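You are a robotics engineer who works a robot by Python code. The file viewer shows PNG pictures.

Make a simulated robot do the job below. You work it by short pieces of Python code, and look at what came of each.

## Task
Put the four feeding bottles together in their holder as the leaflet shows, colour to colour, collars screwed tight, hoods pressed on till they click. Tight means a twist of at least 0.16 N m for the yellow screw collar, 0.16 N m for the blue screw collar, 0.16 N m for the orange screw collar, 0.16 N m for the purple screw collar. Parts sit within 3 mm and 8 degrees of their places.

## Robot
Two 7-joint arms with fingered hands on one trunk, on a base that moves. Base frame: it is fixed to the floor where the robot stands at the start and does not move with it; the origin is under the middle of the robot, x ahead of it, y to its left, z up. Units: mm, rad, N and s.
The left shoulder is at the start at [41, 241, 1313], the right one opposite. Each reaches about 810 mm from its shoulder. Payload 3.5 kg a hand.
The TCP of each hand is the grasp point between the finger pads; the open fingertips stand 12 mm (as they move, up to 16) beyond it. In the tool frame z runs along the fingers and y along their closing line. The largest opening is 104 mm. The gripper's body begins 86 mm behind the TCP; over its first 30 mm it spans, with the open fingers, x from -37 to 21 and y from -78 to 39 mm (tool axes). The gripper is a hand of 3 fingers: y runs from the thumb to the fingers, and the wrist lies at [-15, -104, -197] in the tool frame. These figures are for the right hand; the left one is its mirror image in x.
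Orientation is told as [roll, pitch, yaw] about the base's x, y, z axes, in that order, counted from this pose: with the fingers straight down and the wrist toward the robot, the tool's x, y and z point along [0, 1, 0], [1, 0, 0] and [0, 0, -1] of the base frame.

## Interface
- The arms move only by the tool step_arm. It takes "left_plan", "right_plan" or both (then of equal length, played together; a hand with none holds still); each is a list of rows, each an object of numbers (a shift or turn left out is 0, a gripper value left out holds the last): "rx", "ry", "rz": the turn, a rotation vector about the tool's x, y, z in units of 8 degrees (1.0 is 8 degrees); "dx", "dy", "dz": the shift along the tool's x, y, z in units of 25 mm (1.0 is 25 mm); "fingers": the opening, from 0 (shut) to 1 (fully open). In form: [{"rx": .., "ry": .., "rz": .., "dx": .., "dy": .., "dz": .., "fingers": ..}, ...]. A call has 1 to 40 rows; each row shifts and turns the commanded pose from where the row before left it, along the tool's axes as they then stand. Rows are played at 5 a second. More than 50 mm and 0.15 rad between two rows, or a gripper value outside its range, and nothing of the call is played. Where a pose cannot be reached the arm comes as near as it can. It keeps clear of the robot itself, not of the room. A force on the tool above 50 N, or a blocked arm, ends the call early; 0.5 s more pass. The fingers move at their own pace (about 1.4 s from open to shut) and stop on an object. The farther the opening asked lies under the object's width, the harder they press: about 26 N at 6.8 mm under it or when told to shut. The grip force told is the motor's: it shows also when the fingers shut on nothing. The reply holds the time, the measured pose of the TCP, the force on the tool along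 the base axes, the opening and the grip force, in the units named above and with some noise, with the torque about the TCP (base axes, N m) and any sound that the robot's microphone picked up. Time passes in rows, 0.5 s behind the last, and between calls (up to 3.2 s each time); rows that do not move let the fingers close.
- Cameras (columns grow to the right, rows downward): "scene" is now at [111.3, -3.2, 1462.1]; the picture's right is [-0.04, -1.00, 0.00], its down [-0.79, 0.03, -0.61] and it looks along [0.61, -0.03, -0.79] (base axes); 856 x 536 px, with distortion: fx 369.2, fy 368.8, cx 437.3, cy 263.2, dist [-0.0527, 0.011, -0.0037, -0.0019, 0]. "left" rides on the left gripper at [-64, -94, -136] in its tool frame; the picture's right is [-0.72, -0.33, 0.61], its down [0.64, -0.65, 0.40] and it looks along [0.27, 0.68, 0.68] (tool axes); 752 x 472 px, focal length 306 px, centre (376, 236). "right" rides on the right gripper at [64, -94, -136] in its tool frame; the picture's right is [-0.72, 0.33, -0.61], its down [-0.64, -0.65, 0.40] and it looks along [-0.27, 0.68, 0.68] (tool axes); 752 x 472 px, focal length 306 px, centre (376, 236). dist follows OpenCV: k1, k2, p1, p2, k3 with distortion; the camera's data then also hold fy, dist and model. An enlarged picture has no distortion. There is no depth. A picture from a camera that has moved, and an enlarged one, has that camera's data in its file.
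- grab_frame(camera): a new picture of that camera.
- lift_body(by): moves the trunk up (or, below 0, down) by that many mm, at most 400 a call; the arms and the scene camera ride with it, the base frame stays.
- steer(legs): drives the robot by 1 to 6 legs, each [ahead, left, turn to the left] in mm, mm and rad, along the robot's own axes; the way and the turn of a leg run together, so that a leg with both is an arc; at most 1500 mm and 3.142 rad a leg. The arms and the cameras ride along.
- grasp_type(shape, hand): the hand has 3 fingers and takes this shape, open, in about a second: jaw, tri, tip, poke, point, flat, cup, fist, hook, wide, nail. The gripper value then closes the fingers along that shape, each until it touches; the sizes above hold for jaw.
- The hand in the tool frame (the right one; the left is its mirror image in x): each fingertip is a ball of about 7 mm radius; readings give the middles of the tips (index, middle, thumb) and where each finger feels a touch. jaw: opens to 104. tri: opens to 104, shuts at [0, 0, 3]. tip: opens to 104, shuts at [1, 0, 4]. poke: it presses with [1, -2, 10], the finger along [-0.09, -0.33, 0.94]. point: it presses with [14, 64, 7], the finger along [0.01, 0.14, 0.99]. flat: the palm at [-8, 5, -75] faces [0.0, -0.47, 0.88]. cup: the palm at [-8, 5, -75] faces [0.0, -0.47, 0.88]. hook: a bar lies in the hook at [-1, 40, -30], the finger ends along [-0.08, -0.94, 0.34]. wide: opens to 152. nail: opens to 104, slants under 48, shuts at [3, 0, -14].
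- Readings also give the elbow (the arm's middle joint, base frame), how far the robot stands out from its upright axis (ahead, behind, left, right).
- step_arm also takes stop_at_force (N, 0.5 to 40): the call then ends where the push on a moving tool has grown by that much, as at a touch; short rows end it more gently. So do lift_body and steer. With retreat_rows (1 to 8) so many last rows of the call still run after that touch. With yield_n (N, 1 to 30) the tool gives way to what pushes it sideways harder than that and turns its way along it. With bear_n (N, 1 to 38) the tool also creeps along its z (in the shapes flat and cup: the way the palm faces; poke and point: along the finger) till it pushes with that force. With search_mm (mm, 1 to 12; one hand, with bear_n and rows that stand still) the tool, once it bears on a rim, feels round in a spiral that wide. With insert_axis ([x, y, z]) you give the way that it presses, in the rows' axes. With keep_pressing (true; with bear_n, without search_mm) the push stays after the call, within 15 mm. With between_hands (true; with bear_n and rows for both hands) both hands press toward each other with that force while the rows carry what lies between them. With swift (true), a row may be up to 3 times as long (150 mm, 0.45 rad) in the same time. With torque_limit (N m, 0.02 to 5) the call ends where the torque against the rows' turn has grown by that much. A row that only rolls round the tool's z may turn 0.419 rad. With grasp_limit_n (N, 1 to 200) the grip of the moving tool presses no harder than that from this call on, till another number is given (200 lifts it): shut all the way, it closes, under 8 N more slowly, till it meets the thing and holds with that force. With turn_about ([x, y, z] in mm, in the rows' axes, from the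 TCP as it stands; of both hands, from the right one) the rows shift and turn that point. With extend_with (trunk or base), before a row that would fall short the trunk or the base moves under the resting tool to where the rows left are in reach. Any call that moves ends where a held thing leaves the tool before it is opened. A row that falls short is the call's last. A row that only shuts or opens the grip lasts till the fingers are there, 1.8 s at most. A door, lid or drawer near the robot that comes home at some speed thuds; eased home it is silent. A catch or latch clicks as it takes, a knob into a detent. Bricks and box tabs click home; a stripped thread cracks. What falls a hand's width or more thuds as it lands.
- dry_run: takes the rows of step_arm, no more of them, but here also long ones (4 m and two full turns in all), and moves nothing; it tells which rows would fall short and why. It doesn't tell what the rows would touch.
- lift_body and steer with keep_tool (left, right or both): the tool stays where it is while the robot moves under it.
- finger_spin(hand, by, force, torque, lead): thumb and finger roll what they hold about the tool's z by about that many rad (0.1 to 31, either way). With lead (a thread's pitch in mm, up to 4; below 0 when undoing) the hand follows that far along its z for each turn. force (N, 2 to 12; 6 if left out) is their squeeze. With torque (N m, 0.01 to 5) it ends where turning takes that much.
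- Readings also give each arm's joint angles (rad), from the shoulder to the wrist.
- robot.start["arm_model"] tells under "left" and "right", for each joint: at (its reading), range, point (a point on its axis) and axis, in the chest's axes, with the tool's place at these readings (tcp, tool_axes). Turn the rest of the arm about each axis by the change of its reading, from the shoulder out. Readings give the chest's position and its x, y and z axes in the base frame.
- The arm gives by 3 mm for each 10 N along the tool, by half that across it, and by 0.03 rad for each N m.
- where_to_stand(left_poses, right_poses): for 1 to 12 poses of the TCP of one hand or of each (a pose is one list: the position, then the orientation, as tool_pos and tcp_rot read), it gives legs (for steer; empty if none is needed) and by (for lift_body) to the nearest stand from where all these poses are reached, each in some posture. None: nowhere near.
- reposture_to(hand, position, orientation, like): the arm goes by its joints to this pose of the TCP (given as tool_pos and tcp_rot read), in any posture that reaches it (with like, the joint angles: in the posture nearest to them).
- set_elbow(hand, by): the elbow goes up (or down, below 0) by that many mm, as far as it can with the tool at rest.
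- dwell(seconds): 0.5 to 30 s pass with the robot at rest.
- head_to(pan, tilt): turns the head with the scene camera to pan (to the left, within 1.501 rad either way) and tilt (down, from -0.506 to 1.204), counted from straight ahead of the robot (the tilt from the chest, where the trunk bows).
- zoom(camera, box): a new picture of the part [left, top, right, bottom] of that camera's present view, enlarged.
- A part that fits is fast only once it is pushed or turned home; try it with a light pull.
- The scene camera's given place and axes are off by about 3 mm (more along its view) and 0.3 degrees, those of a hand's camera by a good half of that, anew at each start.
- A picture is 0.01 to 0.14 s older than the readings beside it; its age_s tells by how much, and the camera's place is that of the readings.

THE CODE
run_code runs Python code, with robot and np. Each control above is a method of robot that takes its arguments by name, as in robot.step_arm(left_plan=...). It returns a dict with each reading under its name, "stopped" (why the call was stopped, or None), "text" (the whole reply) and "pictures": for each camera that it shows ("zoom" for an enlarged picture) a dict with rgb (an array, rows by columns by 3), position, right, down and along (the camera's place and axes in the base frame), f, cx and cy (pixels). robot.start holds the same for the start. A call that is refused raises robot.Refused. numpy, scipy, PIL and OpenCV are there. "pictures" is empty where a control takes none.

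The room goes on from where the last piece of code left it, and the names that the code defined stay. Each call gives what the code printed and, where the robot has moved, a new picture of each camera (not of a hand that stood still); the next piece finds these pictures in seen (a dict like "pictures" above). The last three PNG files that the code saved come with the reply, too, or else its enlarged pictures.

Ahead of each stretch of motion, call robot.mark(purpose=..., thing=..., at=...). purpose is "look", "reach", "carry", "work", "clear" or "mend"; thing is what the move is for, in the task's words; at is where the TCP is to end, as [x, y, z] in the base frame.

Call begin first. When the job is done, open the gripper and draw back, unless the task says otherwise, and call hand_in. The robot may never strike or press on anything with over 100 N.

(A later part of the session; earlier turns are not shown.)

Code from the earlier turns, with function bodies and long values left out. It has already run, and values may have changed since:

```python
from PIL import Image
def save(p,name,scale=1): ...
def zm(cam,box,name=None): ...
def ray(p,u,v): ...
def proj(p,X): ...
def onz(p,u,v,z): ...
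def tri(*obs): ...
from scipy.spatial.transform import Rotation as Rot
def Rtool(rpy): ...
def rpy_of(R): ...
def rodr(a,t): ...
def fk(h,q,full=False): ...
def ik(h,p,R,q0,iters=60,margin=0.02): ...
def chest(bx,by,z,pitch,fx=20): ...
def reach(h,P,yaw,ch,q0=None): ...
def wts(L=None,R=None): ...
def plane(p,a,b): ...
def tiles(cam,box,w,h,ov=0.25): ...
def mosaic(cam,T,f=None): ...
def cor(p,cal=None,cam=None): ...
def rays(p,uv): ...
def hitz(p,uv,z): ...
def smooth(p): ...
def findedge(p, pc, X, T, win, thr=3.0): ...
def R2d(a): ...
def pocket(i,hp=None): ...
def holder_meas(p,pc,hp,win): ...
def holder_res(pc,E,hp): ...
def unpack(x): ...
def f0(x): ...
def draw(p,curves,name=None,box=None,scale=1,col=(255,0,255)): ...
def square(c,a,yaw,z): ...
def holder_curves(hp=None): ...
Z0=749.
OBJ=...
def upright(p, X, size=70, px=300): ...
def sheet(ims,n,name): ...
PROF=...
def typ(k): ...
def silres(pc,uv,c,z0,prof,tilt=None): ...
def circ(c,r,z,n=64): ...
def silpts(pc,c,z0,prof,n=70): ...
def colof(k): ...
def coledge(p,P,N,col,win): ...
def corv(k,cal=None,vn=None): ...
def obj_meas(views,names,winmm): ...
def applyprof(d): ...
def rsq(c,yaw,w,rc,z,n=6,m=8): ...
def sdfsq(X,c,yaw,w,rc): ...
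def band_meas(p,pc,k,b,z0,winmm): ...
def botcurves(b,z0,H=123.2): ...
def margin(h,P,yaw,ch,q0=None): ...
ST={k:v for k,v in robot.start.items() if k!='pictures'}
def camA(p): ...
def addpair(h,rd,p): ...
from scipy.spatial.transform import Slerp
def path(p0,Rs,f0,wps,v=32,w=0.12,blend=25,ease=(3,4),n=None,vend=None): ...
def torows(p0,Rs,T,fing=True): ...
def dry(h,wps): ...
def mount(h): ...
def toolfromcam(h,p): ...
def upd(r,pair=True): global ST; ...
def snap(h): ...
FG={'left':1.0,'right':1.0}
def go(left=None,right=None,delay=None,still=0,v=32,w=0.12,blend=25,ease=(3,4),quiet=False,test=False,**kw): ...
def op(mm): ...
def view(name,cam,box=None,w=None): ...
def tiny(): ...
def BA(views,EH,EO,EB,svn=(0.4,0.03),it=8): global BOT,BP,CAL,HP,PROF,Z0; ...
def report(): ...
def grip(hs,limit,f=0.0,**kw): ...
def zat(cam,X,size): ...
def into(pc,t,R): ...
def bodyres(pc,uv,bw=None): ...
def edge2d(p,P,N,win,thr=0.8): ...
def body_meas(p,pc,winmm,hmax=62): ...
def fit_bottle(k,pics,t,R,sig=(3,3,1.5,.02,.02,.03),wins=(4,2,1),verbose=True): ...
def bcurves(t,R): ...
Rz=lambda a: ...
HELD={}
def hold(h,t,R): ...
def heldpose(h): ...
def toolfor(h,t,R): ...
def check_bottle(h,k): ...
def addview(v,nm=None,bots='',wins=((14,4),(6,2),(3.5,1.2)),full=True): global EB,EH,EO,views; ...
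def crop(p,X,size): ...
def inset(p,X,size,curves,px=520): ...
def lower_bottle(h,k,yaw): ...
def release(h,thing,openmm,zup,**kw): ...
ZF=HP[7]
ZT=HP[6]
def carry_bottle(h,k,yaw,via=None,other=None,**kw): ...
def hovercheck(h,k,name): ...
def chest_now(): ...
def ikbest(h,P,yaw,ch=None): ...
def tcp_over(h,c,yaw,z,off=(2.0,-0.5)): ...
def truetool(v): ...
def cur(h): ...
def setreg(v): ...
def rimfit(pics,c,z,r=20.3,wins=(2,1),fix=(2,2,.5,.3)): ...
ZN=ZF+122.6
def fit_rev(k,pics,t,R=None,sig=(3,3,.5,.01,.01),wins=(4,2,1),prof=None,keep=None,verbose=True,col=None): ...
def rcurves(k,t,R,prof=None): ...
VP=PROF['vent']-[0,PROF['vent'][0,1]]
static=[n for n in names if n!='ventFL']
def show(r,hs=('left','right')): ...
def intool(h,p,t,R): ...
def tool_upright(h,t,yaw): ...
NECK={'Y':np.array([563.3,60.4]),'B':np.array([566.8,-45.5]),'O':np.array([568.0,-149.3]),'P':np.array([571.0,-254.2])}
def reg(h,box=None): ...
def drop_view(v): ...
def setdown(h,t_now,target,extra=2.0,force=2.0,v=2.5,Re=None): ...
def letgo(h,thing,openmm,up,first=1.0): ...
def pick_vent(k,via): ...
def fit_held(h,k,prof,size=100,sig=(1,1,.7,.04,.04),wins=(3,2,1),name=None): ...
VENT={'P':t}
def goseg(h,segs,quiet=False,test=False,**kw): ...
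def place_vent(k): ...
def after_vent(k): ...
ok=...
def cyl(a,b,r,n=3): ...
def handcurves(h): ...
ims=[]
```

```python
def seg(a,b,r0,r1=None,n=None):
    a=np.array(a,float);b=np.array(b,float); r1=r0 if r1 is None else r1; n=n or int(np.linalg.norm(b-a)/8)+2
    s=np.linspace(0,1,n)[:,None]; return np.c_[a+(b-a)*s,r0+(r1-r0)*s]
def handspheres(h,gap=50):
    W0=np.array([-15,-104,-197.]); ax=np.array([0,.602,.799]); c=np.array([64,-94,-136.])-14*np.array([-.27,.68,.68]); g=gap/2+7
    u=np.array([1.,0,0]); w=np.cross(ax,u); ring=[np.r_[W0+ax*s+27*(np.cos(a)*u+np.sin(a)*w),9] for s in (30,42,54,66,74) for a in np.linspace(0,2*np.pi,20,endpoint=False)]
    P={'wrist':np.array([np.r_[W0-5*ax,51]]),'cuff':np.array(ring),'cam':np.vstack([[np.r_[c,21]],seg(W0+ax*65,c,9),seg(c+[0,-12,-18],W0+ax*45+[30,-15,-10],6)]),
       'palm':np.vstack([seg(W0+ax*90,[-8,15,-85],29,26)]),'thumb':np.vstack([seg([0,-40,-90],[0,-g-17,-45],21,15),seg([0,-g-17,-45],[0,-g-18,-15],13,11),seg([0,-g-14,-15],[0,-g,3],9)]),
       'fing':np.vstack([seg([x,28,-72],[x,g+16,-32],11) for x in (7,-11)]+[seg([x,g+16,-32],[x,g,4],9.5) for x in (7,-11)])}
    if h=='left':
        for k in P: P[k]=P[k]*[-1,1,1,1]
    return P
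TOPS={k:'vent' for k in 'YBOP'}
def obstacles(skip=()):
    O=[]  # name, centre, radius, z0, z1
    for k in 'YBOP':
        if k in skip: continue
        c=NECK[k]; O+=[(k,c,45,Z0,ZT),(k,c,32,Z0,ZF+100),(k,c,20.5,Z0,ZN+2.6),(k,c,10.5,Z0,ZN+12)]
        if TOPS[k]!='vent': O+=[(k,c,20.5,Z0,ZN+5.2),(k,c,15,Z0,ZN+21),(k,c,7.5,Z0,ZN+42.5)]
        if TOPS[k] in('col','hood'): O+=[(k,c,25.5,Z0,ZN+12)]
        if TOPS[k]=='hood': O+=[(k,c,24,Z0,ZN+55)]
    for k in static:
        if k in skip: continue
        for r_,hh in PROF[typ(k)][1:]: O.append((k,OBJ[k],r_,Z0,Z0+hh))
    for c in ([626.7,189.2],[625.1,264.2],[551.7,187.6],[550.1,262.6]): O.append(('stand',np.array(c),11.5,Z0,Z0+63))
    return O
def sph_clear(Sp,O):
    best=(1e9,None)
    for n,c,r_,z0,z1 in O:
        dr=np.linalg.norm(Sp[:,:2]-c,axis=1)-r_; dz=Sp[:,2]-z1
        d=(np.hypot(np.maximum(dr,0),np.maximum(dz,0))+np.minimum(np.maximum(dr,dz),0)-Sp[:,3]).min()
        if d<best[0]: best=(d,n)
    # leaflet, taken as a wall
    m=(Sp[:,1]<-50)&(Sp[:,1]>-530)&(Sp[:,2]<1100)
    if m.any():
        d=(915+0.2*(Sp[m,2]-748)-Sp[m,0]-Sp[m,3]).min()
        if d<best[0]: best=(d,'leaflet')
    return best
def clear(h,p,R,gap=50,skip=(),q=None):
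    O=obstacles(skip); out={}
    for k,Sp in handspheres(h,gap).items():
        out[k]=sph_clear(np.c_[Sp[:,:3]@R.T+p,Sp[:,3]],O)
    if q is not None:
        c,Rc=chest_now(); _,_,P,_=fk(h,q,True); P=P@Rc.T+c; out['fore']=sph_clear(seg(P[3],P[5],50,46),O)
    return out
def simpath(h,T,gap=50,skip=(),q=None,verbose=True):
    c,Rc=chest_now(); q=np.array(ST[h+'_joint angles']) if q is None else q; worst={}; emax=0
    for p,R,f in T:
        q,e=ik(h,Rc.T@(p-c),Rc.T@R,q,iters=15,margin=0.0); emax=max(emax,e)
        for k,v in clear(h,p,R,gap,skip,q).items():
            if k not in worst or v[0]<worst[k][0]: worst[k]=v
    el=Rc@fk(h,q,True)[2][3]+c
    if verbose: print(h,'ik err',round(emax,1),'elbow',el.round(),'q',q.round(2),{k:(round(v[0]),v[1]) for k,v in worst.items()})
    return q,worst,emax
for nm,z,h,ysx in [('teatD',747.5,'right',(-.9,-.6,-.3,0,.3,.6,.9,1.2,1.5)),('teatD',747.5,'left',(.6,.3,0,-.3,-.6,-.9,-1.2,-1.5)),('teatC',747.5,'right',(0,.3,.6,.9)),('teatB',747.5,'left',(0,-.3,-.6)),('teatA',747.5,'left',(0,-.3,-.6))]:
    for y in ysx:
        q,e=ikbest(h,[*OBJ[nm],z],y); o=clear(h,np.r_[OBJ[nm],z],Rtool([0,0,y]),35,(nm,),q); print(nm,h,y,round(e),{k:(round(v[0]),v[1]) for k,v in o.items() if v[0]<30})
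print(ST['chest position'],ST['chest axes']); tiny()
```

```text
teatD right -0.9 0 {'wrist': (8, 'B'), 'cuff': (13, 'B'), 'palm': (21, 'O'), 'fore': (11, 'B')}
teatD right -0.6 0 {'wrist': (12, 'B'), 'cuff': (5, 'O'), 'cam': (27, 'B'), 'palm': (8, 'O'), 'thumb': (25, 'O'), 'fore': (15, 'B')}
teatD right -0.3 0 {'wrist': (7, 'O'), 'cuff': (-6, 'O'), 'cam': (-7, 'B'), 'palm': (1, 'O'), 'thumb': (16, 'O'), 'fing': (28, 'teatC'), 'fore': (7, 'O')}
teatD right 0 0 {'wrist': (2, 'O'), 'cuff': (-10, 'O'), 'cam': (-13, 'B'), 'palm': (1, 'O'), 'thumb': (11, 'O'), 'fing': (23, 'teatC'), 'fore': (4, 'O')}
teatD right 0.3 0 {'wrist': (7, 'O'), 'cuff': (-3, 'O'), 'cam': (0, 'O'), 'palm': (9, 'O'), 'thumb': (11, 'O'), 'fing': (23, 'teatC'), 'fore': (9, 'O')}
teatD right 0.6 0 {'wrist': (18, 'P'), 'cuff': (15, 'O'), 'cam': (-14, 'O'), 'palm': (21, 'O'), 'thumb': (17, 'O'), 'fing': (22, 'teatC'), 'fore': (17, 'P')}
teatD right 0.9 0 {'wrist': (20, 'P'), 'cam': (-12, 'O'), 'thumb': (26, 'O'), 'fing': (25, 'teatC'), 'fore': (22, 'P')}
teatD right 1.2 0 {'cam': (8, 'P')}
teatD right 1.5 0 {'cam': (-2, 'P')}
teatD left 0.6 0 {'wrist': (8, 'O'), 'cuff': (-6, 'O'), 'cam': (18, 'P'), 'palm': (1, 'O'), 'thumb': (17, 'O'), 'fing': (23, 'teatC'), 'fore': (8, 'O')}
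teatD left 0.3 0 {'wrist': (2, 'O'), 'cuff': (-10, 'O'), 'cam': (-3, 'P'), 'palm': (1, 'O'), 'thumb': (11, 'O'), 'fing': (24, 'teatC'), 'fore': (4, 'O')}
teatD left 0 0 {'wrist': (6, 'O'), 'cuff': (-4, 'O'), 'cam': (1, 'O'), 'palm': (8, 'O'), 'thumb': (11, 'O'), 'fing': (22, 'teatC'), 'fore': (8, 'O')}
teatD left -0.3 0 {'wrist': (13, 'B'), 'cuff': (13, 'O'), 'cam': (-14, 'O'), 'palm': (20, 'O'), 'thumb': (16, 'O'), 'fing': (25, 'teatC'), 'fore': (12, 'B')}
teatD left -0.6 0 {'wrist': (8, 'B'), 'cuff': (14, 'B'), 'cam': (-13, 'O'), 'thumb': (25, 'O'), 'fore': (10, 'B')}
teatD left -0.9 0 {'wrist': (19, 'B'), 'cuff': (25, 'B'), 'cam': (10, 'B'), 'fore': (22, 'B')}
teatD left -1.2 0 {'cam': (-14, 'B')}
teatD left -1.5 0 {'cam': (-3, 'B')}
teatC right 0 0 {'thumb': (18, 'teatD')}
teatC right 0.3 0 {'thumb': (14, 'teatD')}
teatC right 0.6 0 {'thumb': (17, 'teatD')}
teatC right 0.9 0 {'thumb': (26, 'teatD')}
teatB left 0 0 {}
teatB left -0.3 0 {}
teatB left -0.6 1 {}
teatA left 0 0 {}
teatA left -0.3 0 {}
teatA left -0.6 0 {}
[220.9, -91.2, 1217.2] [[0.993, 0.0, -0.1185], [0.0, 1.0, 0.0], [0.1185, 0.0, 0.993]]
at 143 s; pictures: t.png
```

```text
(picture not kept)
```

```python
def scan(nm,z,h,ysx,gap):
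    out=[]
    for y in ysx:
        o=clear(h,np.r_[OBJ[nm],z],Rtool([0,0,y]),gap,(nm,)); k=min(o,key=lambda k:o[k][0]); out.append(f'{y:.1f}:{o[k][0]:.0f}{k[:2]}')
    print(nm,z,h,' '.join(out))
ys=np.arange(-1.9,1.95,.15)
for h in ('right','left'):
    scan('teatD',747.5,h,ys,35); scan('teatD',763.5,h,ys,15)
st0=list(static); static[:]=[s for s in static if not s.startswith('teat')]; TOPS={k:'teat' for k in 'YBOP'}
scan('colO',763.5,'left',ys,60); scan('colO',763.5,'right',ys,60); scan('colY',763.5,'right',ys,60); scan('colP',763.5,'right',ys,60); scan('colB',763.5,'right',ys,60)
TOPS={k:'col' for k in 'YBOP'}; static[:]=[s for s in static if not s.startswith('col')]
scan('hoodO',772,'left',ys,56); scan('hoodB',772,'right',ys,56)
static[:]=st0; TOPS={k:'vent' for k in 'YBOP'}
for h,nm,z in (('right','teatD',747.5),('left','teatD',747.5),('left','colO',763.5),('right','colY',763.5)): print(h,nm,[(round(y,1),int(ikbest(h,[*OBJ[nm],z],y)[1])) for y in (-1.9,-1.6,-1.3,-1,1,1.3,1.6,1.9)])
tiny()
```

```text
teatD 747.5 right -1.9:32fi -1.8:38fi -1.6:38cu -1.5:31cu -1.3:25cu -1.2:17wr -1.0:10wr -0.9:7wr -0.7:9wr -0.6:3cu -0.4:-3cu -0.3:-11ca -0.1:-14ca 0.0:-11ca 0.2:-7cu 0.3:-2ca 0.5:-10ca 0.6:-16ca 0.8:-15ca 0.9:-8ca 1.1:6ca 1.2:3ca 1.4:-3ca 1.5:0ca 1.7:12ca 1.8:29ca
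teatD 763.5 right -1.9:35fi -1.8:39fi -1.6:42pa -1.5:39cu -1.3:32cu -1.2:26cu -1.0:23cu -0.9:22cu -0.7:15cu -0.6:7cu -0.4:2cu -0.3:-2cu -0.1:-5ca 0.0:-2cu 0.2:2cu 0.3:8cu 0.5:2ca 0.6:-6ca 0.8:-6ca 0.9:3ca 1.1:14ca 1.2:12ca 1.4:7ca 1.5:10ca 1.7:19ca 1.8:33ca
teatD 747.5 left -1.9:36fi -1.8:26ca -1.6:8ca -1.5:-8ca -1.3:-14ca -1.2:-13ca -1.0:-1ca -0.9:8ca -0.7:-7ca -0.6:-14ca -0.4:-17ca -0.3:-12ca -0.1:-2ca 0.0:-6cu 0.2:-10cu 0.3:-10cu 0.5:-9cu 0.6:-4cu 0.8:2cu 0.9:10cu 1.1:17pa 1.2:24wr 1.4:31pa 1.5:37pa 1.7:41pa 1.8:42pa
teatD 763.5 left -1.9:39fi -1.8:31ca -1.6:16ca -1.5:4ca -1.3:-5ca -1.2:-2ca -1.0:9ca -0.9:16ca -0.7:5ca -0.6:-5ca -0.4:-6ca -0.3:0ca -0.1:8ca 0.0:2cu 0.2:-1cu 0.3:-2cu 0.5:-2cu 0.6:1cu 0.8:6cu 0.9:14cu 1.1:22cu 1.2:29pa 1.4:34pa 1.5:38pa 1.7:41pa 1.8:42pa
colO 763.5 left -1.9:23fi -1.8:30fi -1.6:32ca -1.5:17ca -1.3:-0ca -1.2:-15ca -1.0:-19ca -0.9:-13ca -0.7:-0ca -0.6:-7wr -0.4:-12wr -0.3:-12wr -0.1:-19ca 0.0:-16ca 0.2:-4ca 0.3:-3wr 0.5:-10wr 0.6:-12wr 0.8:-11wr 0.9:-5wr 1.1:6cu 1.2:13cu 1.4:20cu 1.5:30cu 1.7:31fi 1.8:24fi
colO 763.5 right -1.9:20fi -1.8:26fi -1.6:33fi -1.5:28cu -1.3:19cu -1.2:11cu -1.0:4cu -0.9:-5wr -0.7:-11wr -0.6:-12wr -0.4:-10wr -0.3:-3wr -0.1:-5ca 0.0:-16ca 0.2:-17ca 0.3:-12wr 0.5:-11wr 0.6:-6wr 0.8:-0ca 0.9:-14ca 1.1:-20ca 1.2:-14ca 1.4:1ca 1.5:18ca 1.7:30ca 1.8:28fi
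colY 763.5 right -1.9:42pa -1.8:37pa -1.6:29cu -1.5:20cu -1.3:13cu -1.2:3wr -1.0:-6wr -0.9:-11wr -0.7:-12wr -0.6:-8wr -0.4:1wr -0.3:-9ca -0.1:-19ca 0.0:-17ca 0.2:-6ca 0.3:11ca 0.5:27th 0.6:29th 0.8:32th 0.9:37th 1.1:44th 1.2:51th 1.4:45fi 1.5:37fi 1.7:30fi 1.8:24fi
colP 763.5 right -1.9:-10wr -1.8:-11wr -1.6:-9wr -1.5:-1wr -1.3:-4ca -1.2:-16ca -1.0:-22ca -0.9:-10ca -0.7:7ca -0.6:24ca -0.4:41ca -0.3:49fi -0.1:44fi 0.0:40fi 0.2:37fi 0.3:36fi 0.5:37fi 0.6:36fi 0.8:29fi 0.9:23fi 1.1:19fi 1.2:16fi 1.4:16fi 1.5:16fi 1.7:15fi 1.8:16fi
colB 763.5 right -1.9:19fi -1.8:13fi -1.6:9fi -1.5:6fi -1.3:6fi -1.2:6fi -1.0:5fi -0.9:6fi -0.7:9fi -0.6:14fi -0.4:20fi -0.3:26fi -0.1:33fi 0.0:38fi 0.2:44fi 0.3:50fi 0.5:45fi 0.6:40fi 0.8:36fi 0.9:34fi 1.1:30th 1.2:22th 1.4:14th 1.5:7th 1.7:1th 1.8:-3th
hoodO 772 left -1.9:76fi -1.8:73th -1.6:66th -1.5:58th -1.3:51th -1.2:45th -1.0:39th -0.9:36th -0.7:34th -0.6:23ca -0.4:11ca -0.3:6ca -0.1:7ca 0.0:15ca 0.2:27wr 0.3:19wr 0.5:17wr 0.6:19wr 0.8:25wr 0.9:36wr 1.1:48wr 1.2:59cu 1.4:66fi 1.5:58fi 1.7:51fi 1.8:46fi
hoodB 772 right -1.9:-18ca -1.8:-6ca -1.6:9ca -1.5:8fi -1.3:8fi -1.2:11fi -1.0:15fi -0.9:20fi -0.7:23fi -0.6:20fi -0.4:17fi -0.3:16fi -0.1:15fi 0.0:15fi 0.2:15fi 0.3:15fi 0.5:17fi 0.6:20fi 0.8:19th 0.9:12th 1.1:6th 1.2:1th 1.4:-1th 1.5:-0th 1.7:2th 1.8:7th
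right teatD [(-1.9, 21), (-1.6, 4), (-1.3, 0), (-1, 0), (1, 0), (1.3, 0), (1.6, 0), (1.9, 0)]
left teatD [(-1.9, 2), (-1.6, 0), (-1.3, 0), (-1, 0), (1, 9), (1.3, 31), (1.6, 51), (1.9, 65)]
left colO [(-1.9, 0), (-1.6, 0), (-1.3, 0), (-1, 0), (1, 0), (1.3, 0), (1.6, 0), (1.9, 0)]
right colY [(-1.9, 0), (-1.6, 0), (-1.3, 0), (-1, 0), (1, 0), (1.3, 0), (1.6, 0), (1.9, 0)]
at 143 s; pictures: t.png
```

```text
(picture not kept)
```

```python
p,R=cur('left'); X=p+R@[0,-30,-15]
z=zat('left',X,80); z2=zat('scene',X,80)
C=[np.array([[x,y,zz] for y in (-60,-10)])@R.T+p for x in (-10,) for zz in (-20,-10,0)]+[np.array([[-10,y,zz] for zz in (-25,0)])@R.T+p for y in (-50,-40,-30,-20)]
sheet([draw(q,C)[:472,:752] for q in (z,z2)],2,'a.png')
```

```text
at 143 s; pictures: a.png
```

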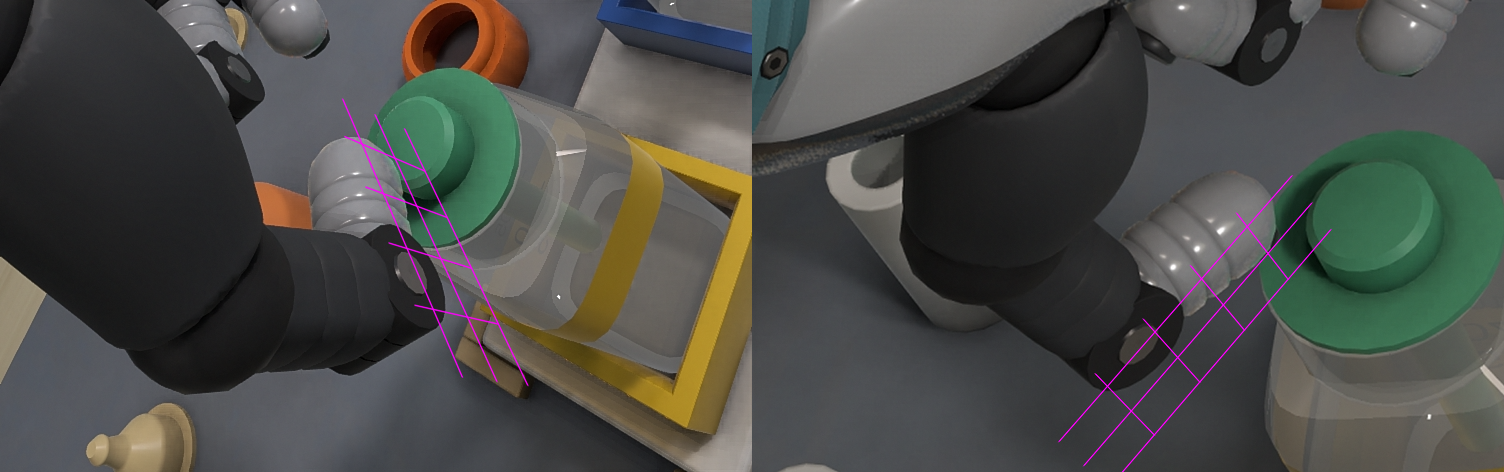

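```python
TP=PROF['teat']
def nailpose(h,c,yaw,z):
    R=Rtool([0,0,yaw])@Rot.from_euler('x',-0.04).as_matrix(); o=np.array([-2.7 if h=='left' else 2.7,-0.7,-5.9])
    return np.r_[c,z]-R@o,R      # z: height of the nails' undersides
def plan(h,wps,gap=50,skip=(),**o):
    p,R=cur(h); T=path(p,R,FG[h],wps,**o); simpath(h,T,gap,skip)
    print(len(T),robot.dry_run(**{h+'_plan':torows(p,R,T,False)[:40]})['text'].split('\n')[0]); return T
pg,Rg=nailpose('left',OBJ['teatB'],-0.3,Z0+2.6+2.2)
W=[([700,55,905],None,op(33)),(pg+[0,0,75],Rg,None),(pg+[0,0,22],None,None)]
T=plan('left',W,35,('teatB',),v=36,blend=22,ease=(2,5))
robot.mark(purpose='reach',thing='teat',at=pg.round().tolist())
r=go(left=W,v=36,blend=22,ease=(2,5))
pv=reg('left'); t,_=fit_rev('teatB',[pv],np.r_[OBJ['teatB'],Z0],sig=(1,1,.2,.01,.01),wins=(2,1)); print(cur('left')[0]-pg)
Image.fromarray(inset(pv,t+[0,0,20],100,rcurves('teat',t,np.eye(3)),450)).save('a.png')
```

```text
left ik err 0.2 elbow [ 507.  209. 1082.] q [ 1.23  0.29 -1.61  0.8   1.01 -0.51  0.52] {'wrist': (121, 'Y'), 'cuff': (93, 'hoodO'), 'cam': (109, 'Y'), 'palm': (78, 'Y'), 'thumb': (4, 'Y'), 'fing': (19, 'Y'), 'fore': (107, 'Y')}
13 every row is in reach
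t 146.5 stopped: None 
  left tool_pos: [838.0, 50.1, 769.1]; tcp_rot: [-0.003, -0.042, -0.303]; contact_force: [0.8, 0.0, -0.1]; wrist_torque: [-0.01, 0.01, 0.02]; finger_gap: 32.5; grip_force: 0.1; fingertips: [[-1.9, 24.3, -12.9], [9.0, -4.0, -48.6], [-2.1, -24.6, -15.2]]; joint angles: [1.222, 0.29, -1.592, 0.798, 1.009, -0.504, 0.497]; elbow: [503.2, 210.1, 1081.1]
l37 [-0.84  0.09 -0.52 -0.    0.    0.  ] 0 ['teatB', 'teatC'] 0.18
teatB d [-0.257 -0.181  0.096 -0.003 -0.001] n [88] med 0.11 sd [0.187 0.113 0.194 0.006 0.009]
[-0.10108037 -0.67232524 22.43694519]
at 146 s; pictures: scene, left, a.png
```

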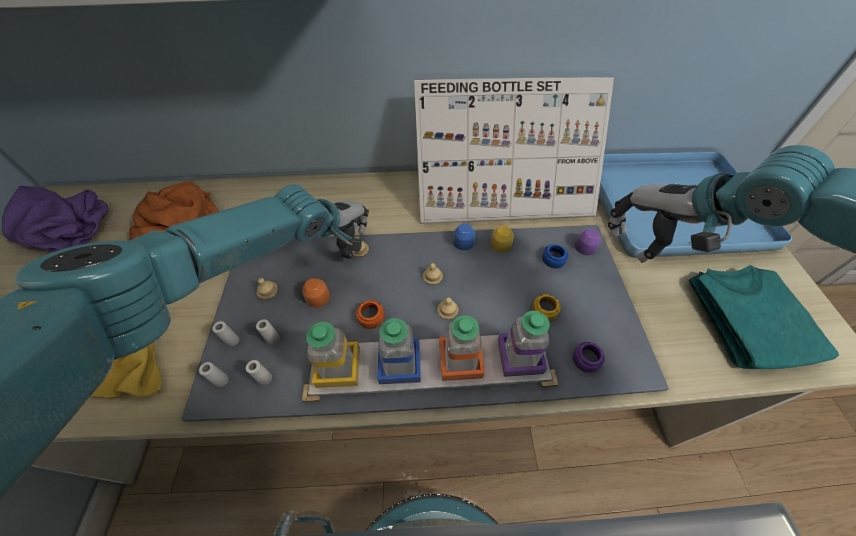

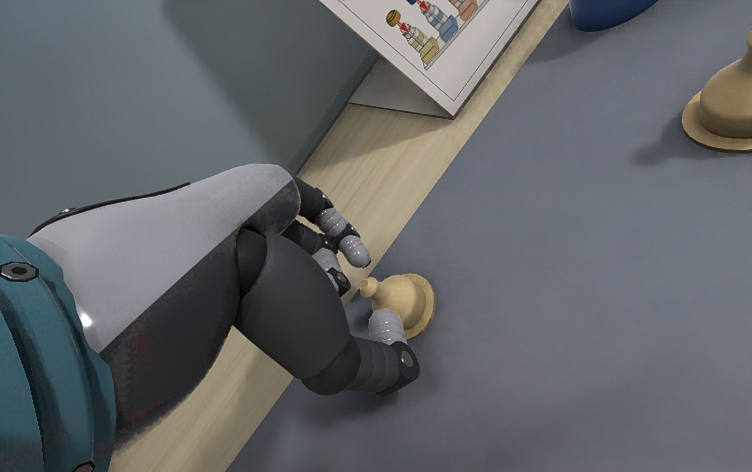

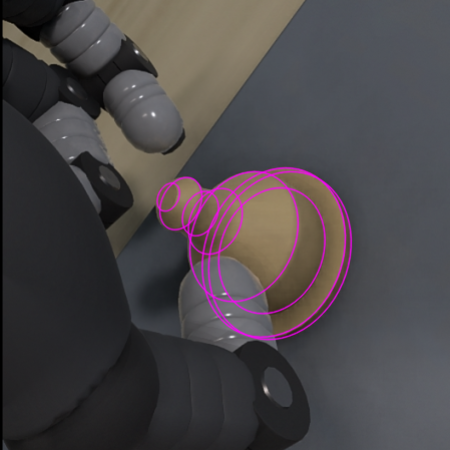

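```python
p,R=cur('left'); b=crop(pv,t+[0,0,20],100); sc=(b[2]-b[0])/450
o,d=rays(into(pv,p,R),[int(b[0])+107*sc,int(b[1])+180*sc])
for x in (1,3): print((o+d[0]*(x-o[0])/d[0,0]).round(1))
pg,Rg=nailpose('left',t[:2],-0.3,Z0+2.6+2.2)
r=go(left=[(pg+[0,0,12],Rg,None),(pg,None,None)],v=4,blend=2,ease=(0,1),stop_at_force=1.5)
print(cur('left')[0]-pg)
zz=zat('left',t+[0,0,20],90); t2,R2=fit_rev('teat',[zz],t,sig=(1.5,1.5,.7,.03,.03)); draw(zz,rcurves('teat',t2,R2),'a.png');
```

```text
[  1.    0.8 -32.6]
[  3.    3.7 -29.6]
t 148.1 stopped: None 
  left tool_pos: [836.0, 50.1, 747.2]; tcp_rot: [0.004, -0.042, -0.295]; contact_force: [1.1, 0.1, -0.1]; wrist_torque: [0.01, 0.01, 0.05]; finger_gap: 32.6; grip_force: 0.0; fingertips: [[-1.9, 24.3, -12.9], [8.3, -4.4, -47.4], [-2.1, -24.6, -15.2]]; joint angles: [1.183, 0.227, -1.583, 0.668, 1.045, -0.452, 0.428]; elbow: [504.1, 191.7, 1070.0]
[-0.49855319  0.39398382 -0.95189662]
teat d [-2.118e+00 -2.100e-02  1.830e-01  7.000e-03  1.000e-03] n [89] med 0.05 sd [0.291 0.102 0.289 0.006 0.008]
at 148 s; pictures: scene, left, a.png
```

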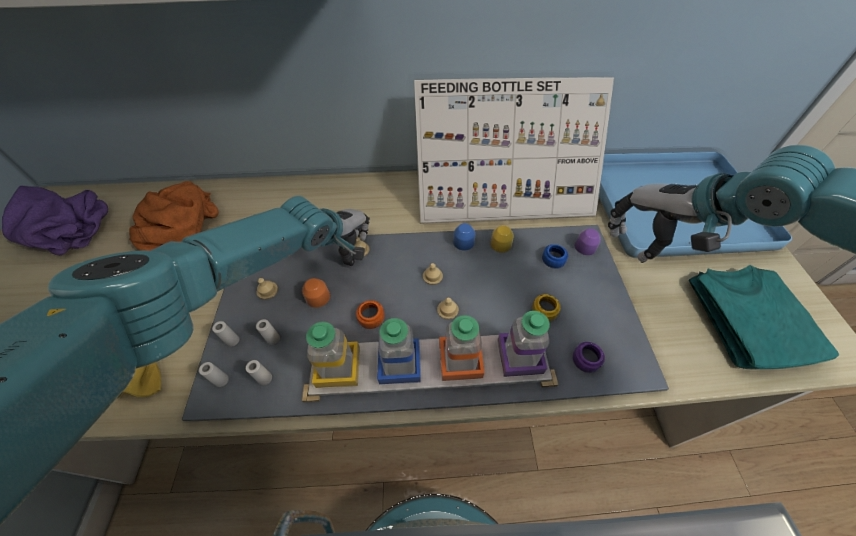

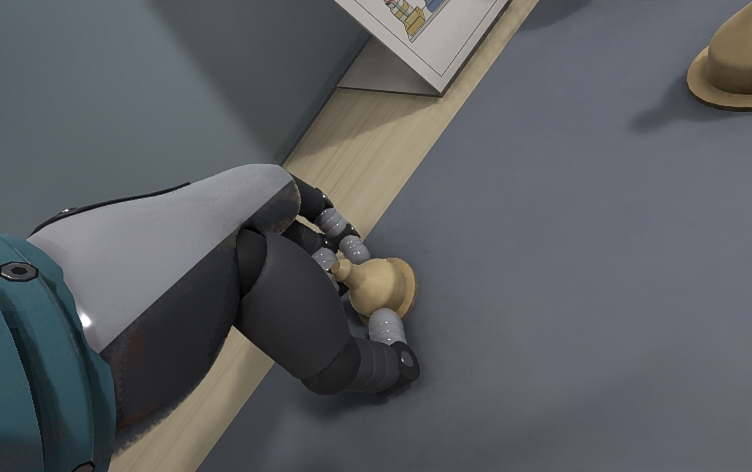

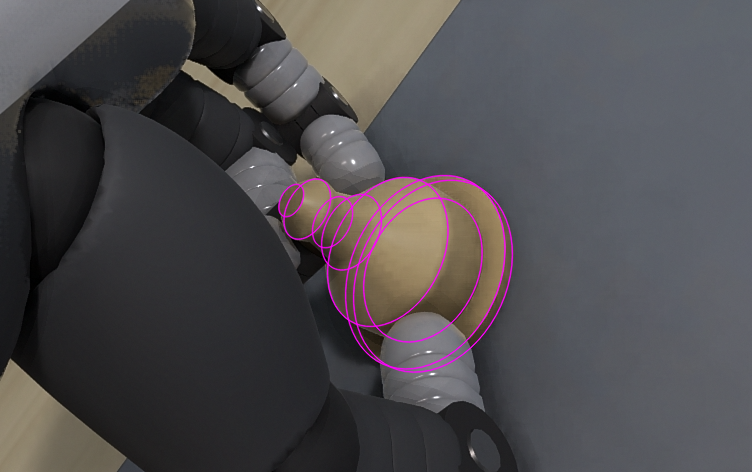

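```python
pp,Rt=toolfromcam('left',snap('left')); HELD['left']=(Rt.T@(t2-pp),Rt.T@R2); print(HELD['left'][0].round(2))
r=grip(['left'],4)
static.remove('teatB')
fit_held('left','teat',TP,size=80,sig=(1.5,1.5,.7,.04,.04),name='a.png');
```

```text
[-4.6 -2.2 -2.8]
t 149.2 stopped: None 
  left tool_pos: [836.0, 49.9, 747.3]; tcp_rot: [0.004, -0.042, -0.295]; contact_force: [-0.4, 0.1, 0.2]; mean force: [0.0, 0.16, 0.18]; wrist_torque: [-0.04, -0.03, 0.02]; finger_gap: 26.2; grip_force: 4.0; fingertips: [[-2.3, 20.3, -14.1], [8.9, -4.1, -51.4], [-0.7, -20.6, -15.2]]; touch: [[-3.5, 14.7, -13.6], -, [-4.3, -15.3, -15.0]]; joint angles: [1.183, 0.227, -1.583, 0.668, 1.045, -0.452, 0.429]; elbow: [504.1, 191.7, 1070.0]
teat d [ 0.402 -1.058  0.531 -0.012 -0.033] n [89] med 0.05 sd [0.287 0.1   0.291 0.006 0.008]
in tool [-5.5  -1.49 -3.3 ] tilt [-0.032  0.005]
at 149 s; pictures: scene, left, a.png
```

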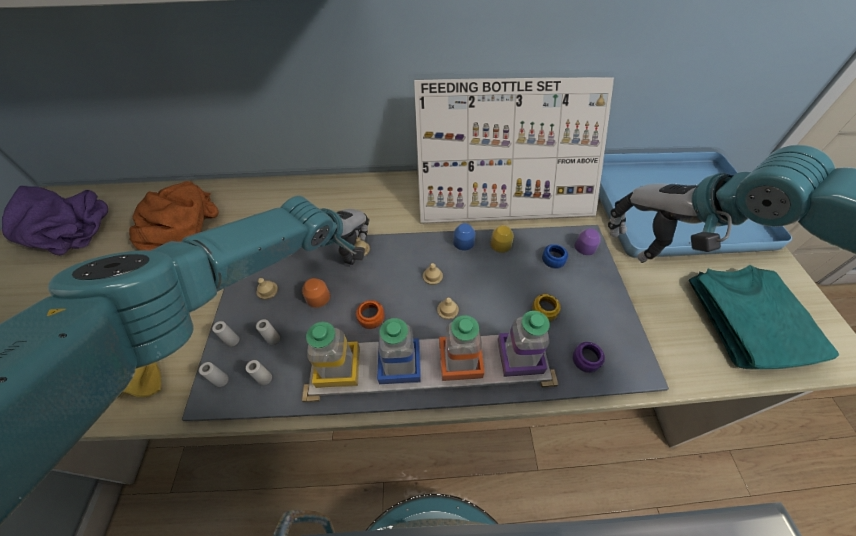

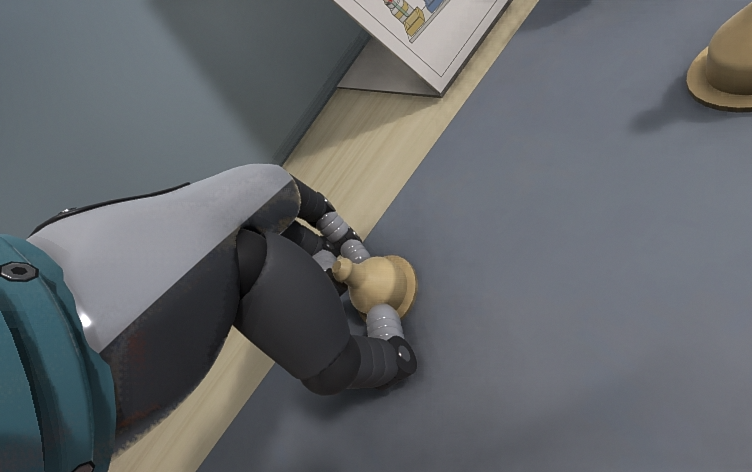

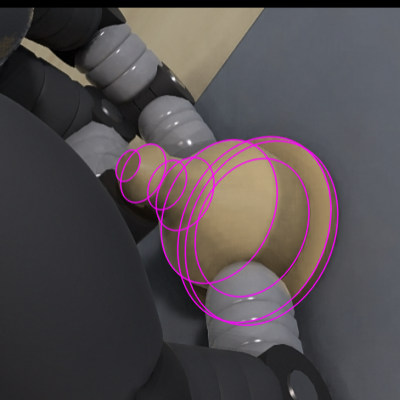

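```python
robot.mark(purpose='carry',thing='teat',at=[*NECK['B'].round(),round(ZN)])
p,R=cur('left'); r=go(left=[(p+[0,0,4],None,None)],v=4,ease=(0,0),still=6)
fit_held('left','teat',TP,size=80,sig=(1.5,1.5,1,.04,.04),name='a.png');
```

```text
t 150.8 stopped: None 
  left tool_pos: [837.1, 49.6, 751.3]; tcp_rot: [0.004, -0.042, -0.295]; contact_force: [-0.4, 0.7, 0.2]; mean force: [-0.05, 0.25, -0.33]; wrist_torque: [0.01, 0.0, 0.0]; finger_gap: 25.7; grip_force: 4.4; fingertips: [[-2.3, 20.3, -14.1], [8.4, -3.0, -55.0], [-0.7, -20.6, -15.2]]; touch: [[-2.7, 15.0, -14.4], -, [-4.1, -15.2, -14.2]]; joint angles: [1.19, 0.237, -1.583, 0.693, 1.031, -0.464, 0.449]; elbow: [503.0, 190.6, 1076.0]
teat d [ 0.062 -0.176  0.219  0.004  0.003] n [92] med 0.04 sd [0.293 0.099 0.299 0.006 0.008]
in tool [-5.65 -1.37 -3.52] tilt [-0.032  0.001]
at 151 s; pictures: scene, left, a.png
```

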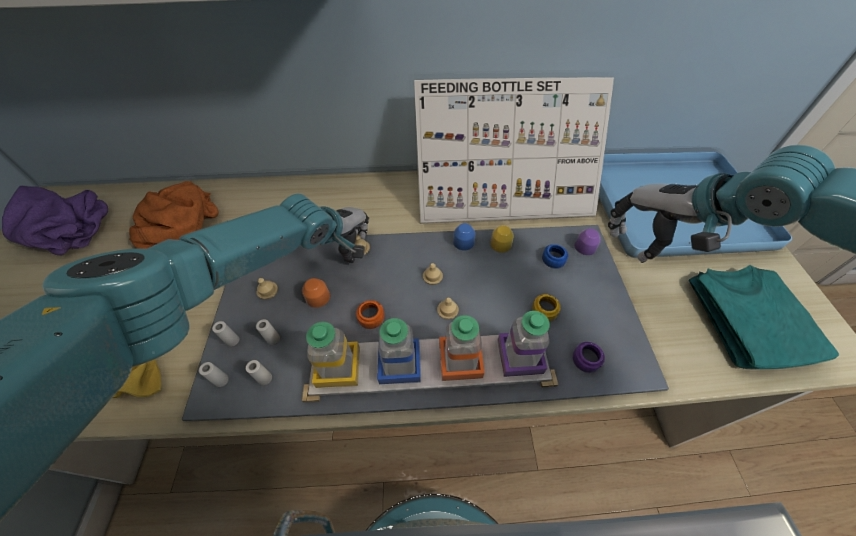

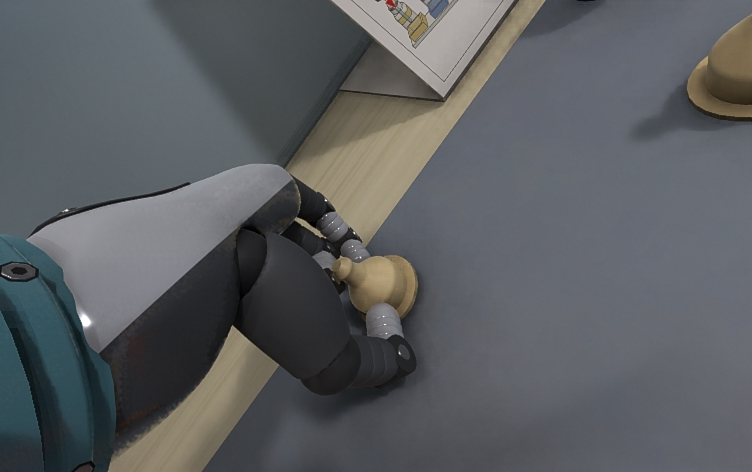

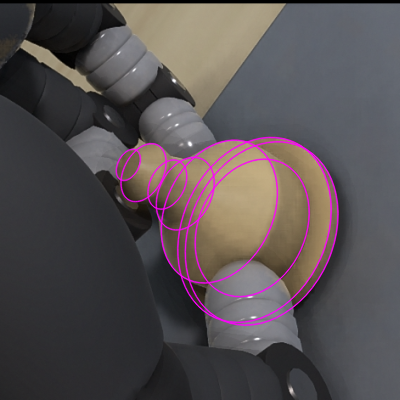

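```python
def carry_rev(h,k,thing,zhover,ztop,yaw,zfinal,gap=40,lift=70,via=None,dry=False,v=32):
    p,R=cur(h); pe,Re=tool_upright(h,[*NECK[k],zhover],yaw); pt=pe+[0,0,ztop-zhover]
    d=pe[:2]-p[:2]; D=np.linalg.norm(d); d/=D
    W=[(p+[0,0,lift],None,None)]+(via or [([*(pe[:2]-d*min(75,D*.7)),pt[2]],None,None)])+[(pt,Re,None),(pe,None,None)]
    # spread the turn over the way
    L=np.cumsum([0]+[np.linalg.norm(W[i+1][0]-W[i][0]) for i in range(len(W)-2)]); sl=Slerp([0,1],Rot.from_matrix([R,Re]))
    for i in range(1,len(W)-2):
        if W[i][1] is None: W[i]=(W[i][0],sl(L[i]/L[-1]).as_matrix(),None)
    T=plan(h,W,gap,(k,),v=v,blend=15,ease=(3,5))
    O=obstacles(); low=min((sph_clear(np.array([np.r_[q+Rq@(HELD[h][0]+HELD[h][1]@[a,b,2]),2] for a,b in [(24,0),(-24,0),(0,24),(0,-24),(17,17),(-17,17),(17,-17),(-17,-17)]]),O) for q,Rq,f in T[2:]),key=lambda x:x[0]); print('part clears',round(low[0]),low[1])
    if dry: return
    robot.mark(purpose='carry',thing=thing,at=(pe+[0,0,zfinal-zhover]).round().tolist())
    return go(**{h:W},v=v,blend=15,ease=(3,5))
def teat_hover(h,k):
    fit_held(h,'teat',TP,size=80,sig=(1,1,.7,.04,.04)); pv=reg(h); t,Rv=heldpose(h)
    tv,_=fit_rev('vent',[pv],np.r_[NECK[k],ZN],prof=VP,sig=(1,1,.1,.005,.005),wins=(2,1))
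    print('vent',tv.round(1),'teat-vent',(t-tv).round(2),'tilt',Rv[:2,2].round(3))
    Image.fromarray(inset(pv,t,100,rcurves('teat',t,Rv)+rcurves('vent',tv,np.eye(3),VP),450)).save('a.png'); return t,Rv,tv
for k in NECK: NECK[k]=0.5*(NECK[k]+VENT[k][:2])
r=carry_rev('left','B','teat',ZN+19,ZN+48,-0.5,ZN+2.5)
t,Rv,tv=teat_hover('left','B')
```

```text
left ik err 0.3 elbow [ 481.  304. 1112.] q [ 1.29  0.63 -1.64  2.26  0.51 -1.3   1.25] {'wrist': (112, 'hoodO'), 'cuff': (84, 'hoodO'), 'cam': (108, 'colO'), 'palm': (84, 'hoodO'), 'thumb': (59, 'Y'), 'fing': (60, 'O'), 'fore': (98, 'Y')}
17 every row is in reach
part clears 14 B
t 154.6 stopped: None 
  left tool_pos: [570.5, -40.5, 901.2]; tcp_rot: [-0.014, -0.004, -0.504]; contact_force: [1.1, 0.3, -0.1]; wrist_torque: [0.01, 0.01, -0.02]; finger_gap: 25.9; grip_force: 3.7; fingertips: [[-2.3, 20.3, -14.1], [8.4, -3.0, -55.0], [-0.7, -20.6, -15.2]]; touch: [[-3.3, 15.1, -13.9], -, [-4.2, -15.1, -14.0]]; joint angles: [1.326, 0.632, -1.653, 2.264, 0.546, -1.281, 1.257]; elbow: [483.0, 307.8, 1120.5]
teat d [-0.015 -0.35  -0.14  -0.002  0.002] n [98] med 0.04 sd [0.266 0.085 0.285 0.005 0.008]
in tool [-5.96 -1.22 -3.38] tilt [0.012 0.006]
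l38 [ 0.66  0.43 -0.3  -0.01 -0.04 -0.03] 113 ['teatC', 'teatD', 'colY', 'colP', 'colB', 'hoodB', 'hoodY'] 0.09
vent d [-0.234  0.198 -0.005  0.    -0.   ] n [60] med 0.04 sd [0.118 0.103 0.1   0.005 0.005]
vent [566.2 -45.  883. ] teat-vent [ 0.64  0.96 20.83] tilt [0.012 0.006]
at 155 s; pictures: scene, left, a.png
```

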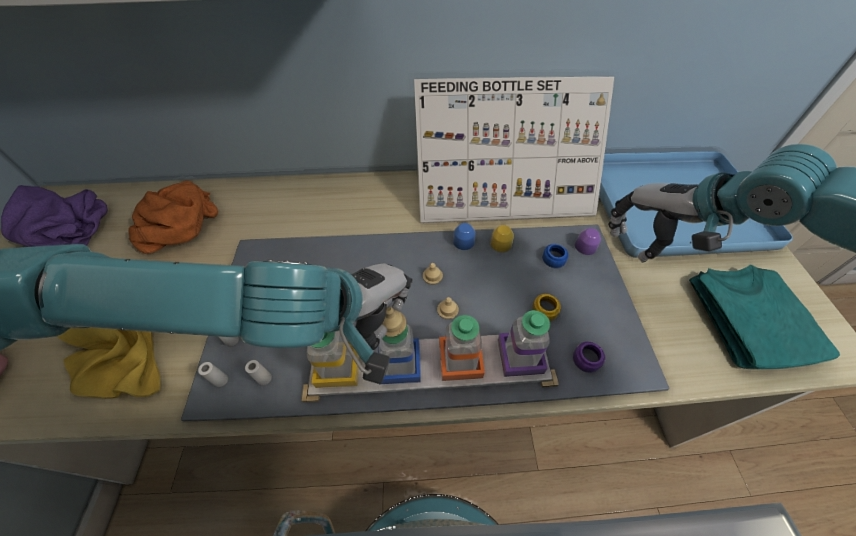

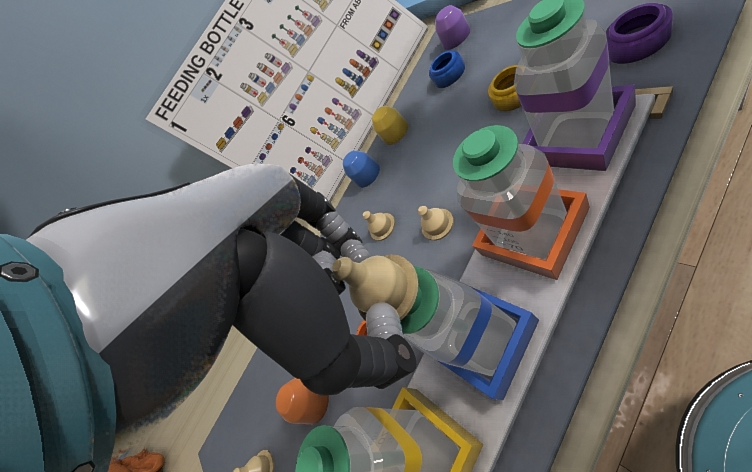

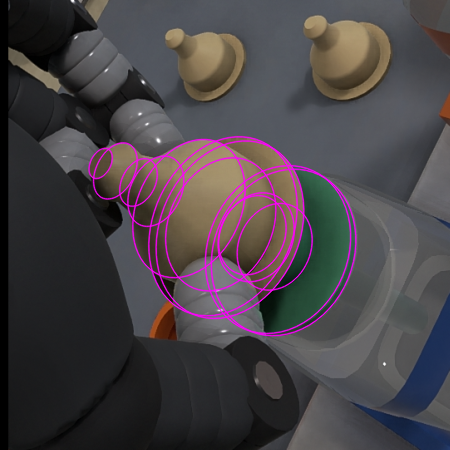

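```python
def seat_teat(h,k,t,tv):
    r,e=setdown(h,t,tv+[0,0,2.5],extra=1.5,force=1.5,v=3)
    fit_held(h,'teat',TP,size=80,sig=(1,1,.7,.04,.04),name='a.png'); pv=reg(h); t,Rv=heldpose(h); e=t-tv-[0,0,2.5]; print('seated off',e.round(2),Rv[:2,2].round(3))
    return np.linalg.norm(e[:2])<1.5 and e[2]<1.0
ok=seat_teat('left','B',t,tv); print(ok)
```

```text
t 156.9 stopped: stopped in row 7 (left hand): the force on the tool changed by as much as was asked; the commanded pose now lies on the row's line, as far along as the tool got 
  left tool_pos: [570.8, -41.1, 882.3]; tcp_rot: [-0.016, -0.004, -0.504]; contact_force: [0.3, -0.8, 0.6]; wrist_torque: [0.0, -0.02, -0.01]; finger_gap: 26.0; grip_force: 4.0; fingertips: [[-2.3, 20.3, -14.1], [8.4, -3.0, -55.0], [-2.2, -20.5, -16.1]]; touch: [[-4.0, 14.9, -14.2], -, [-4.1, -14.9, -13.9]]; joint angles: [1.281, 0.627, -1.672, 2.234, 0.49, -1.255, 1.258]; elbow: [479.2, 303.9, 1104.9]
moved [ -0.27  -1.02 -18.31] wanted [ -0.64  -0.96 -18.33]
teat d [ 0.203 -0.022  0.406  0.007 -0.007] n [93] med 0.05 sd [0.275 0.095 0.31  0.005 0.009]
in tool [-5.89 -1.03 -3.78] tilt [ 0.004 -0.   ]
l39 [ 0.68 -0.44 -0.22  0.01  0.01  0.01] 115 ['teatC', 'teatD', 'colY', 'colP', 'colB', 'hoodB', 'hoodY'] 0.1
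seated off [-0.16 -0.18  0.14] [ 0.004 -0.   ]
True
at 157 s; pictures: scene, left, a.png
```

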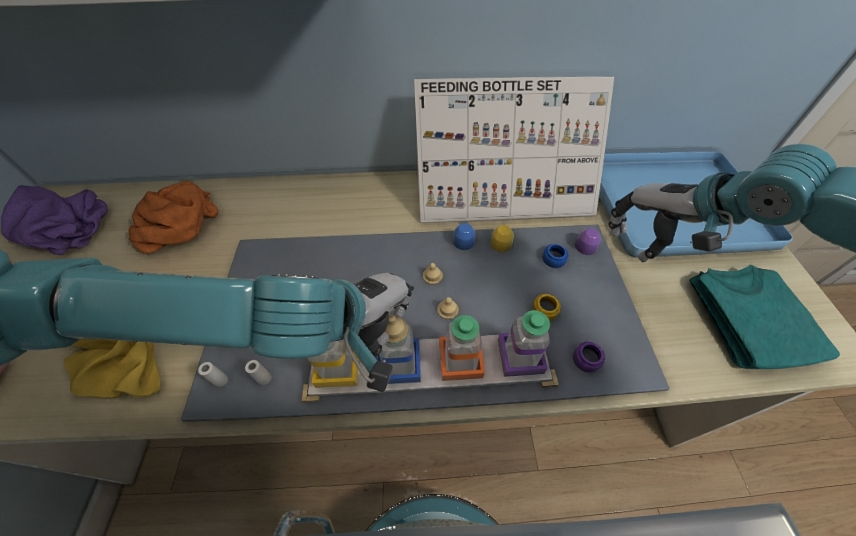

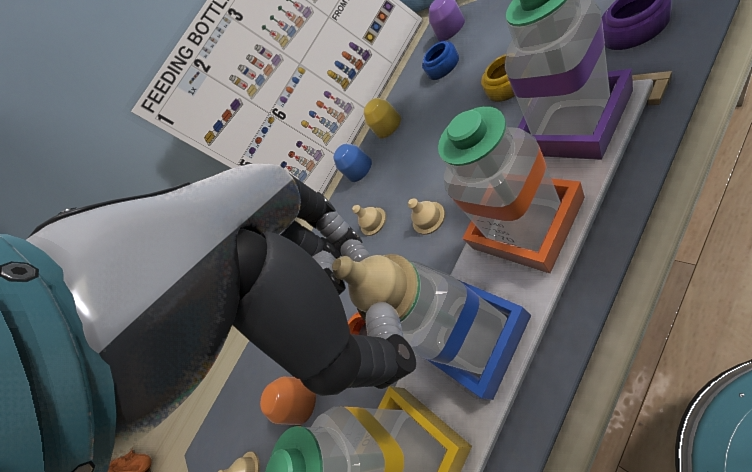

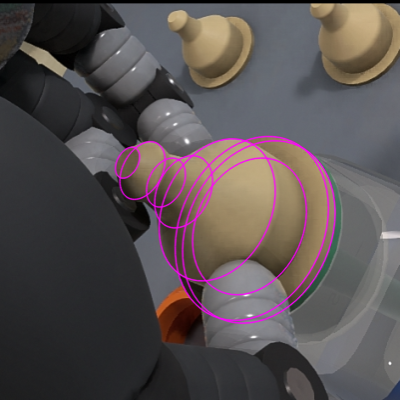

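```python
def off_teat(h,k,openmm=33):
    p,R=cur(h); robot.mark(purpose='clear',thing='teat',at=(p+[0,0,52]).round().tolist())
    s=R@np.array([2.0 if h=='left' else -2.0,0,0]); f=op(openmm)
    T=[(p+s+[0,0,3],R,f)]+path(p+s+[0,0,3],R,f,[(p+s+[0,0,52],None,None)],v=22,ease=(2,0))
    r=robot.step_arm(**{h+'_plan':[{'fingers':f}]+torows(p,R,T,False)}); upd(r); FG[h]=f; TOPS[k]='teat'
    pv=reg(h); t,Rv=fit_rev('teat',[pv],np.r_[NECK[k],ZN+2.5],sig=(2,2,1,.03,.03),wins=(3,2,1)); print('teat on',k,(t-np.r_[NECK[k],ZN+2.5]).round(2),Rv[:2,2].round(3)); TEAT[k]=t
TEAT={}
def nailpose(h,c,yaw,z):
    R=Rtool([0,0,yaw])@Rot.from_euler('x',-0.03).as_matrix(); o=np.array([-4.0 if h=='left' else 4.0,-0.7,-5.9])
    return np.r_[c,z]-R@o,R
def pick_teat(h,k,yaw,via,dry=False,above=75):
    pg,Rg=nailpose(h,OBJ[k],yaw,Z0+2.6+2.2)
    W=via+[(pg+[0,0,above],Rg,op(33)),(pg+[0,0,26],None,None)]
    plan(h,W+[(pg,None,None)],35,(k,),v=36,blend=22,ease=(2,5))
    if dry: return
    robot.mark(purpose='reach',thing='teat',at=pg.round().tolist())
    r=go(**{h:W},v=36,blend=22,ease=(2,5))
    pv=reg(h); t,_=fit_rev(k,[pv],np.r_[OBJ[k],Z0],sig=(1,1,.2,.01,.01),wins=(2,1)); print('hover',(cur(h)[0]-pg).round(1))
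    pg,Rg=nailpose(h,t[:2],yaw,Z0+2.6+2.2)
    r=go(**{h:[(pg+[0,0,15],Rg,None),(pg,None,None)]},v=4.5,blend=2,ease=(0,1),stop_at_force=1.5,quiet=True)
    pp,Rt=cur(h); HELD[h]=(Rt.T@(t-pp),Rt.T); fit_held(h,'teat',TP,size=80,sig=(1.5,1.5,.7,.02,.02),name='a.png')
    o=HELD[h][0]*[1 if h=='right' else -1,1,1]
    if r['stopped'] or not(1<o[0]<6 and abs(o[1])<3 and -4.5<o[2]<0.3): return False
    r=grip([h],4); static.remove(k); fit_held(h,'teat',TP,size=80,sig=(1.5,1.5,.7,.04,.04),name='a.png'); return True
off_teat('left','B')
ok=pick_teat('left','teatA',-0.3,[([650,90,925],None,None)]); print(ok)
```

```text
l40 [-0.18 -0.78 -1.05 -0.02  0.06  0.05] 129 ['teatC', 'teatD', 'colY', 'colP', 'colB', 'hoodO', 'hoodB', 'hoodY', 'hoodP'] 0.1
teat d [-0.197  0.031  0.629  0.     0.003] n [108] med 0.05 sd [0.261 0.084 0.436 0.005 0.007]
teat on B [-0.2   0.03  0.63] [ 0.003 -0.   ]
left ik err 0.1 elbow [ 423.  364. 1101.] q [ 1.15  0.88 -1.68  1.31  0.93 -0.35  0.56] {'wrist': (83, 'stand'), 'cuff': (51, 'stand'), 'cam': (57, 'stand'), 'palm': (51, 'stand'), 'thumb': (15, 'B'), 'fing': (13, 'B'), 'fore': (84, 'stand')}
15 every row is in reach
t 162.6 stopped: None 
  left tool_pos: [738.4, 229.6, 773.9]; tcp_rot: [0.002, -0.031, -0.306]; contact_force: [-0.8, -0.2, -0.2]; wrist_torque: [-0.03, -0.01, 0.02]; finger_gap: 33.5; grip_force: 0.0; fingertips: [[-1.6, 24.2, -14.0], [10.0, -3.2, -48.3], [-1.8, -23.7, -15.0]]; joint angles: [1.21, 0.929, -1.684, 1.396, 0.946, -0.401, 0.559]; elbow: [421.1, 374.8, 1116.8]
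l41 [-0.81  0.67 -1.55 -0.01 -0.01  0.02] 0 ['teatA', 'hoodO'] 0.12
teatA d [-0.33  -0.289  0.127 -0.005  0.004] n [98] med 0.13 sd [0.171 0.107 0.188 0.005 0.007]
hover [ 1.2  0.9 26.7]
teat d [-9.470e-01 -3.200e-02  1.044e+00  6.000e-03 -1.000e-03] n [95] med 0.07 sd [0.289 0.101 0.296 0.005 0.008]
in tool [-4.57 -1.79 -1.42] tilt [-0.001 -0.006]
t 165.5 stopped: None 
  left tool_pos: [736.8, 228.2, 748.4]; tcp_rot: [0.003, -0.032, -0.297]; contact_force: [-0.2, 0.1, 1.4]; mean force: [0.12, -0.14, 0.13]; wrist_torque: [-0.06, 0.02, -0.04]; finger_gap: 26.1; grip_force: 3.9; fingertips: [[-1.4, 19.6, -14.0], [8.4, -3.7, -52.1], [-2.2, -20.9, -14.6]]; touch: [[-3.6, 15.6, -13.6], -, [-3.8, -15.3, -13.6]]; joint angles: [1.148, 0.883, -1.67, 1.321, 0.901, -0.358, 0.586]; elbow: [422.0, 361.8, 1100.4]
teat d [-0.209 -0.652  0.118 -0.002 -0.006] n [94] med 0.05 sd [0.278 0.099 0.287 0.005 0.008]
in tool [-5.25 -1.8  -1.54] tilt [-0.008 -0.004]
True
at 166 s; pictures: scene, left, a.png
```

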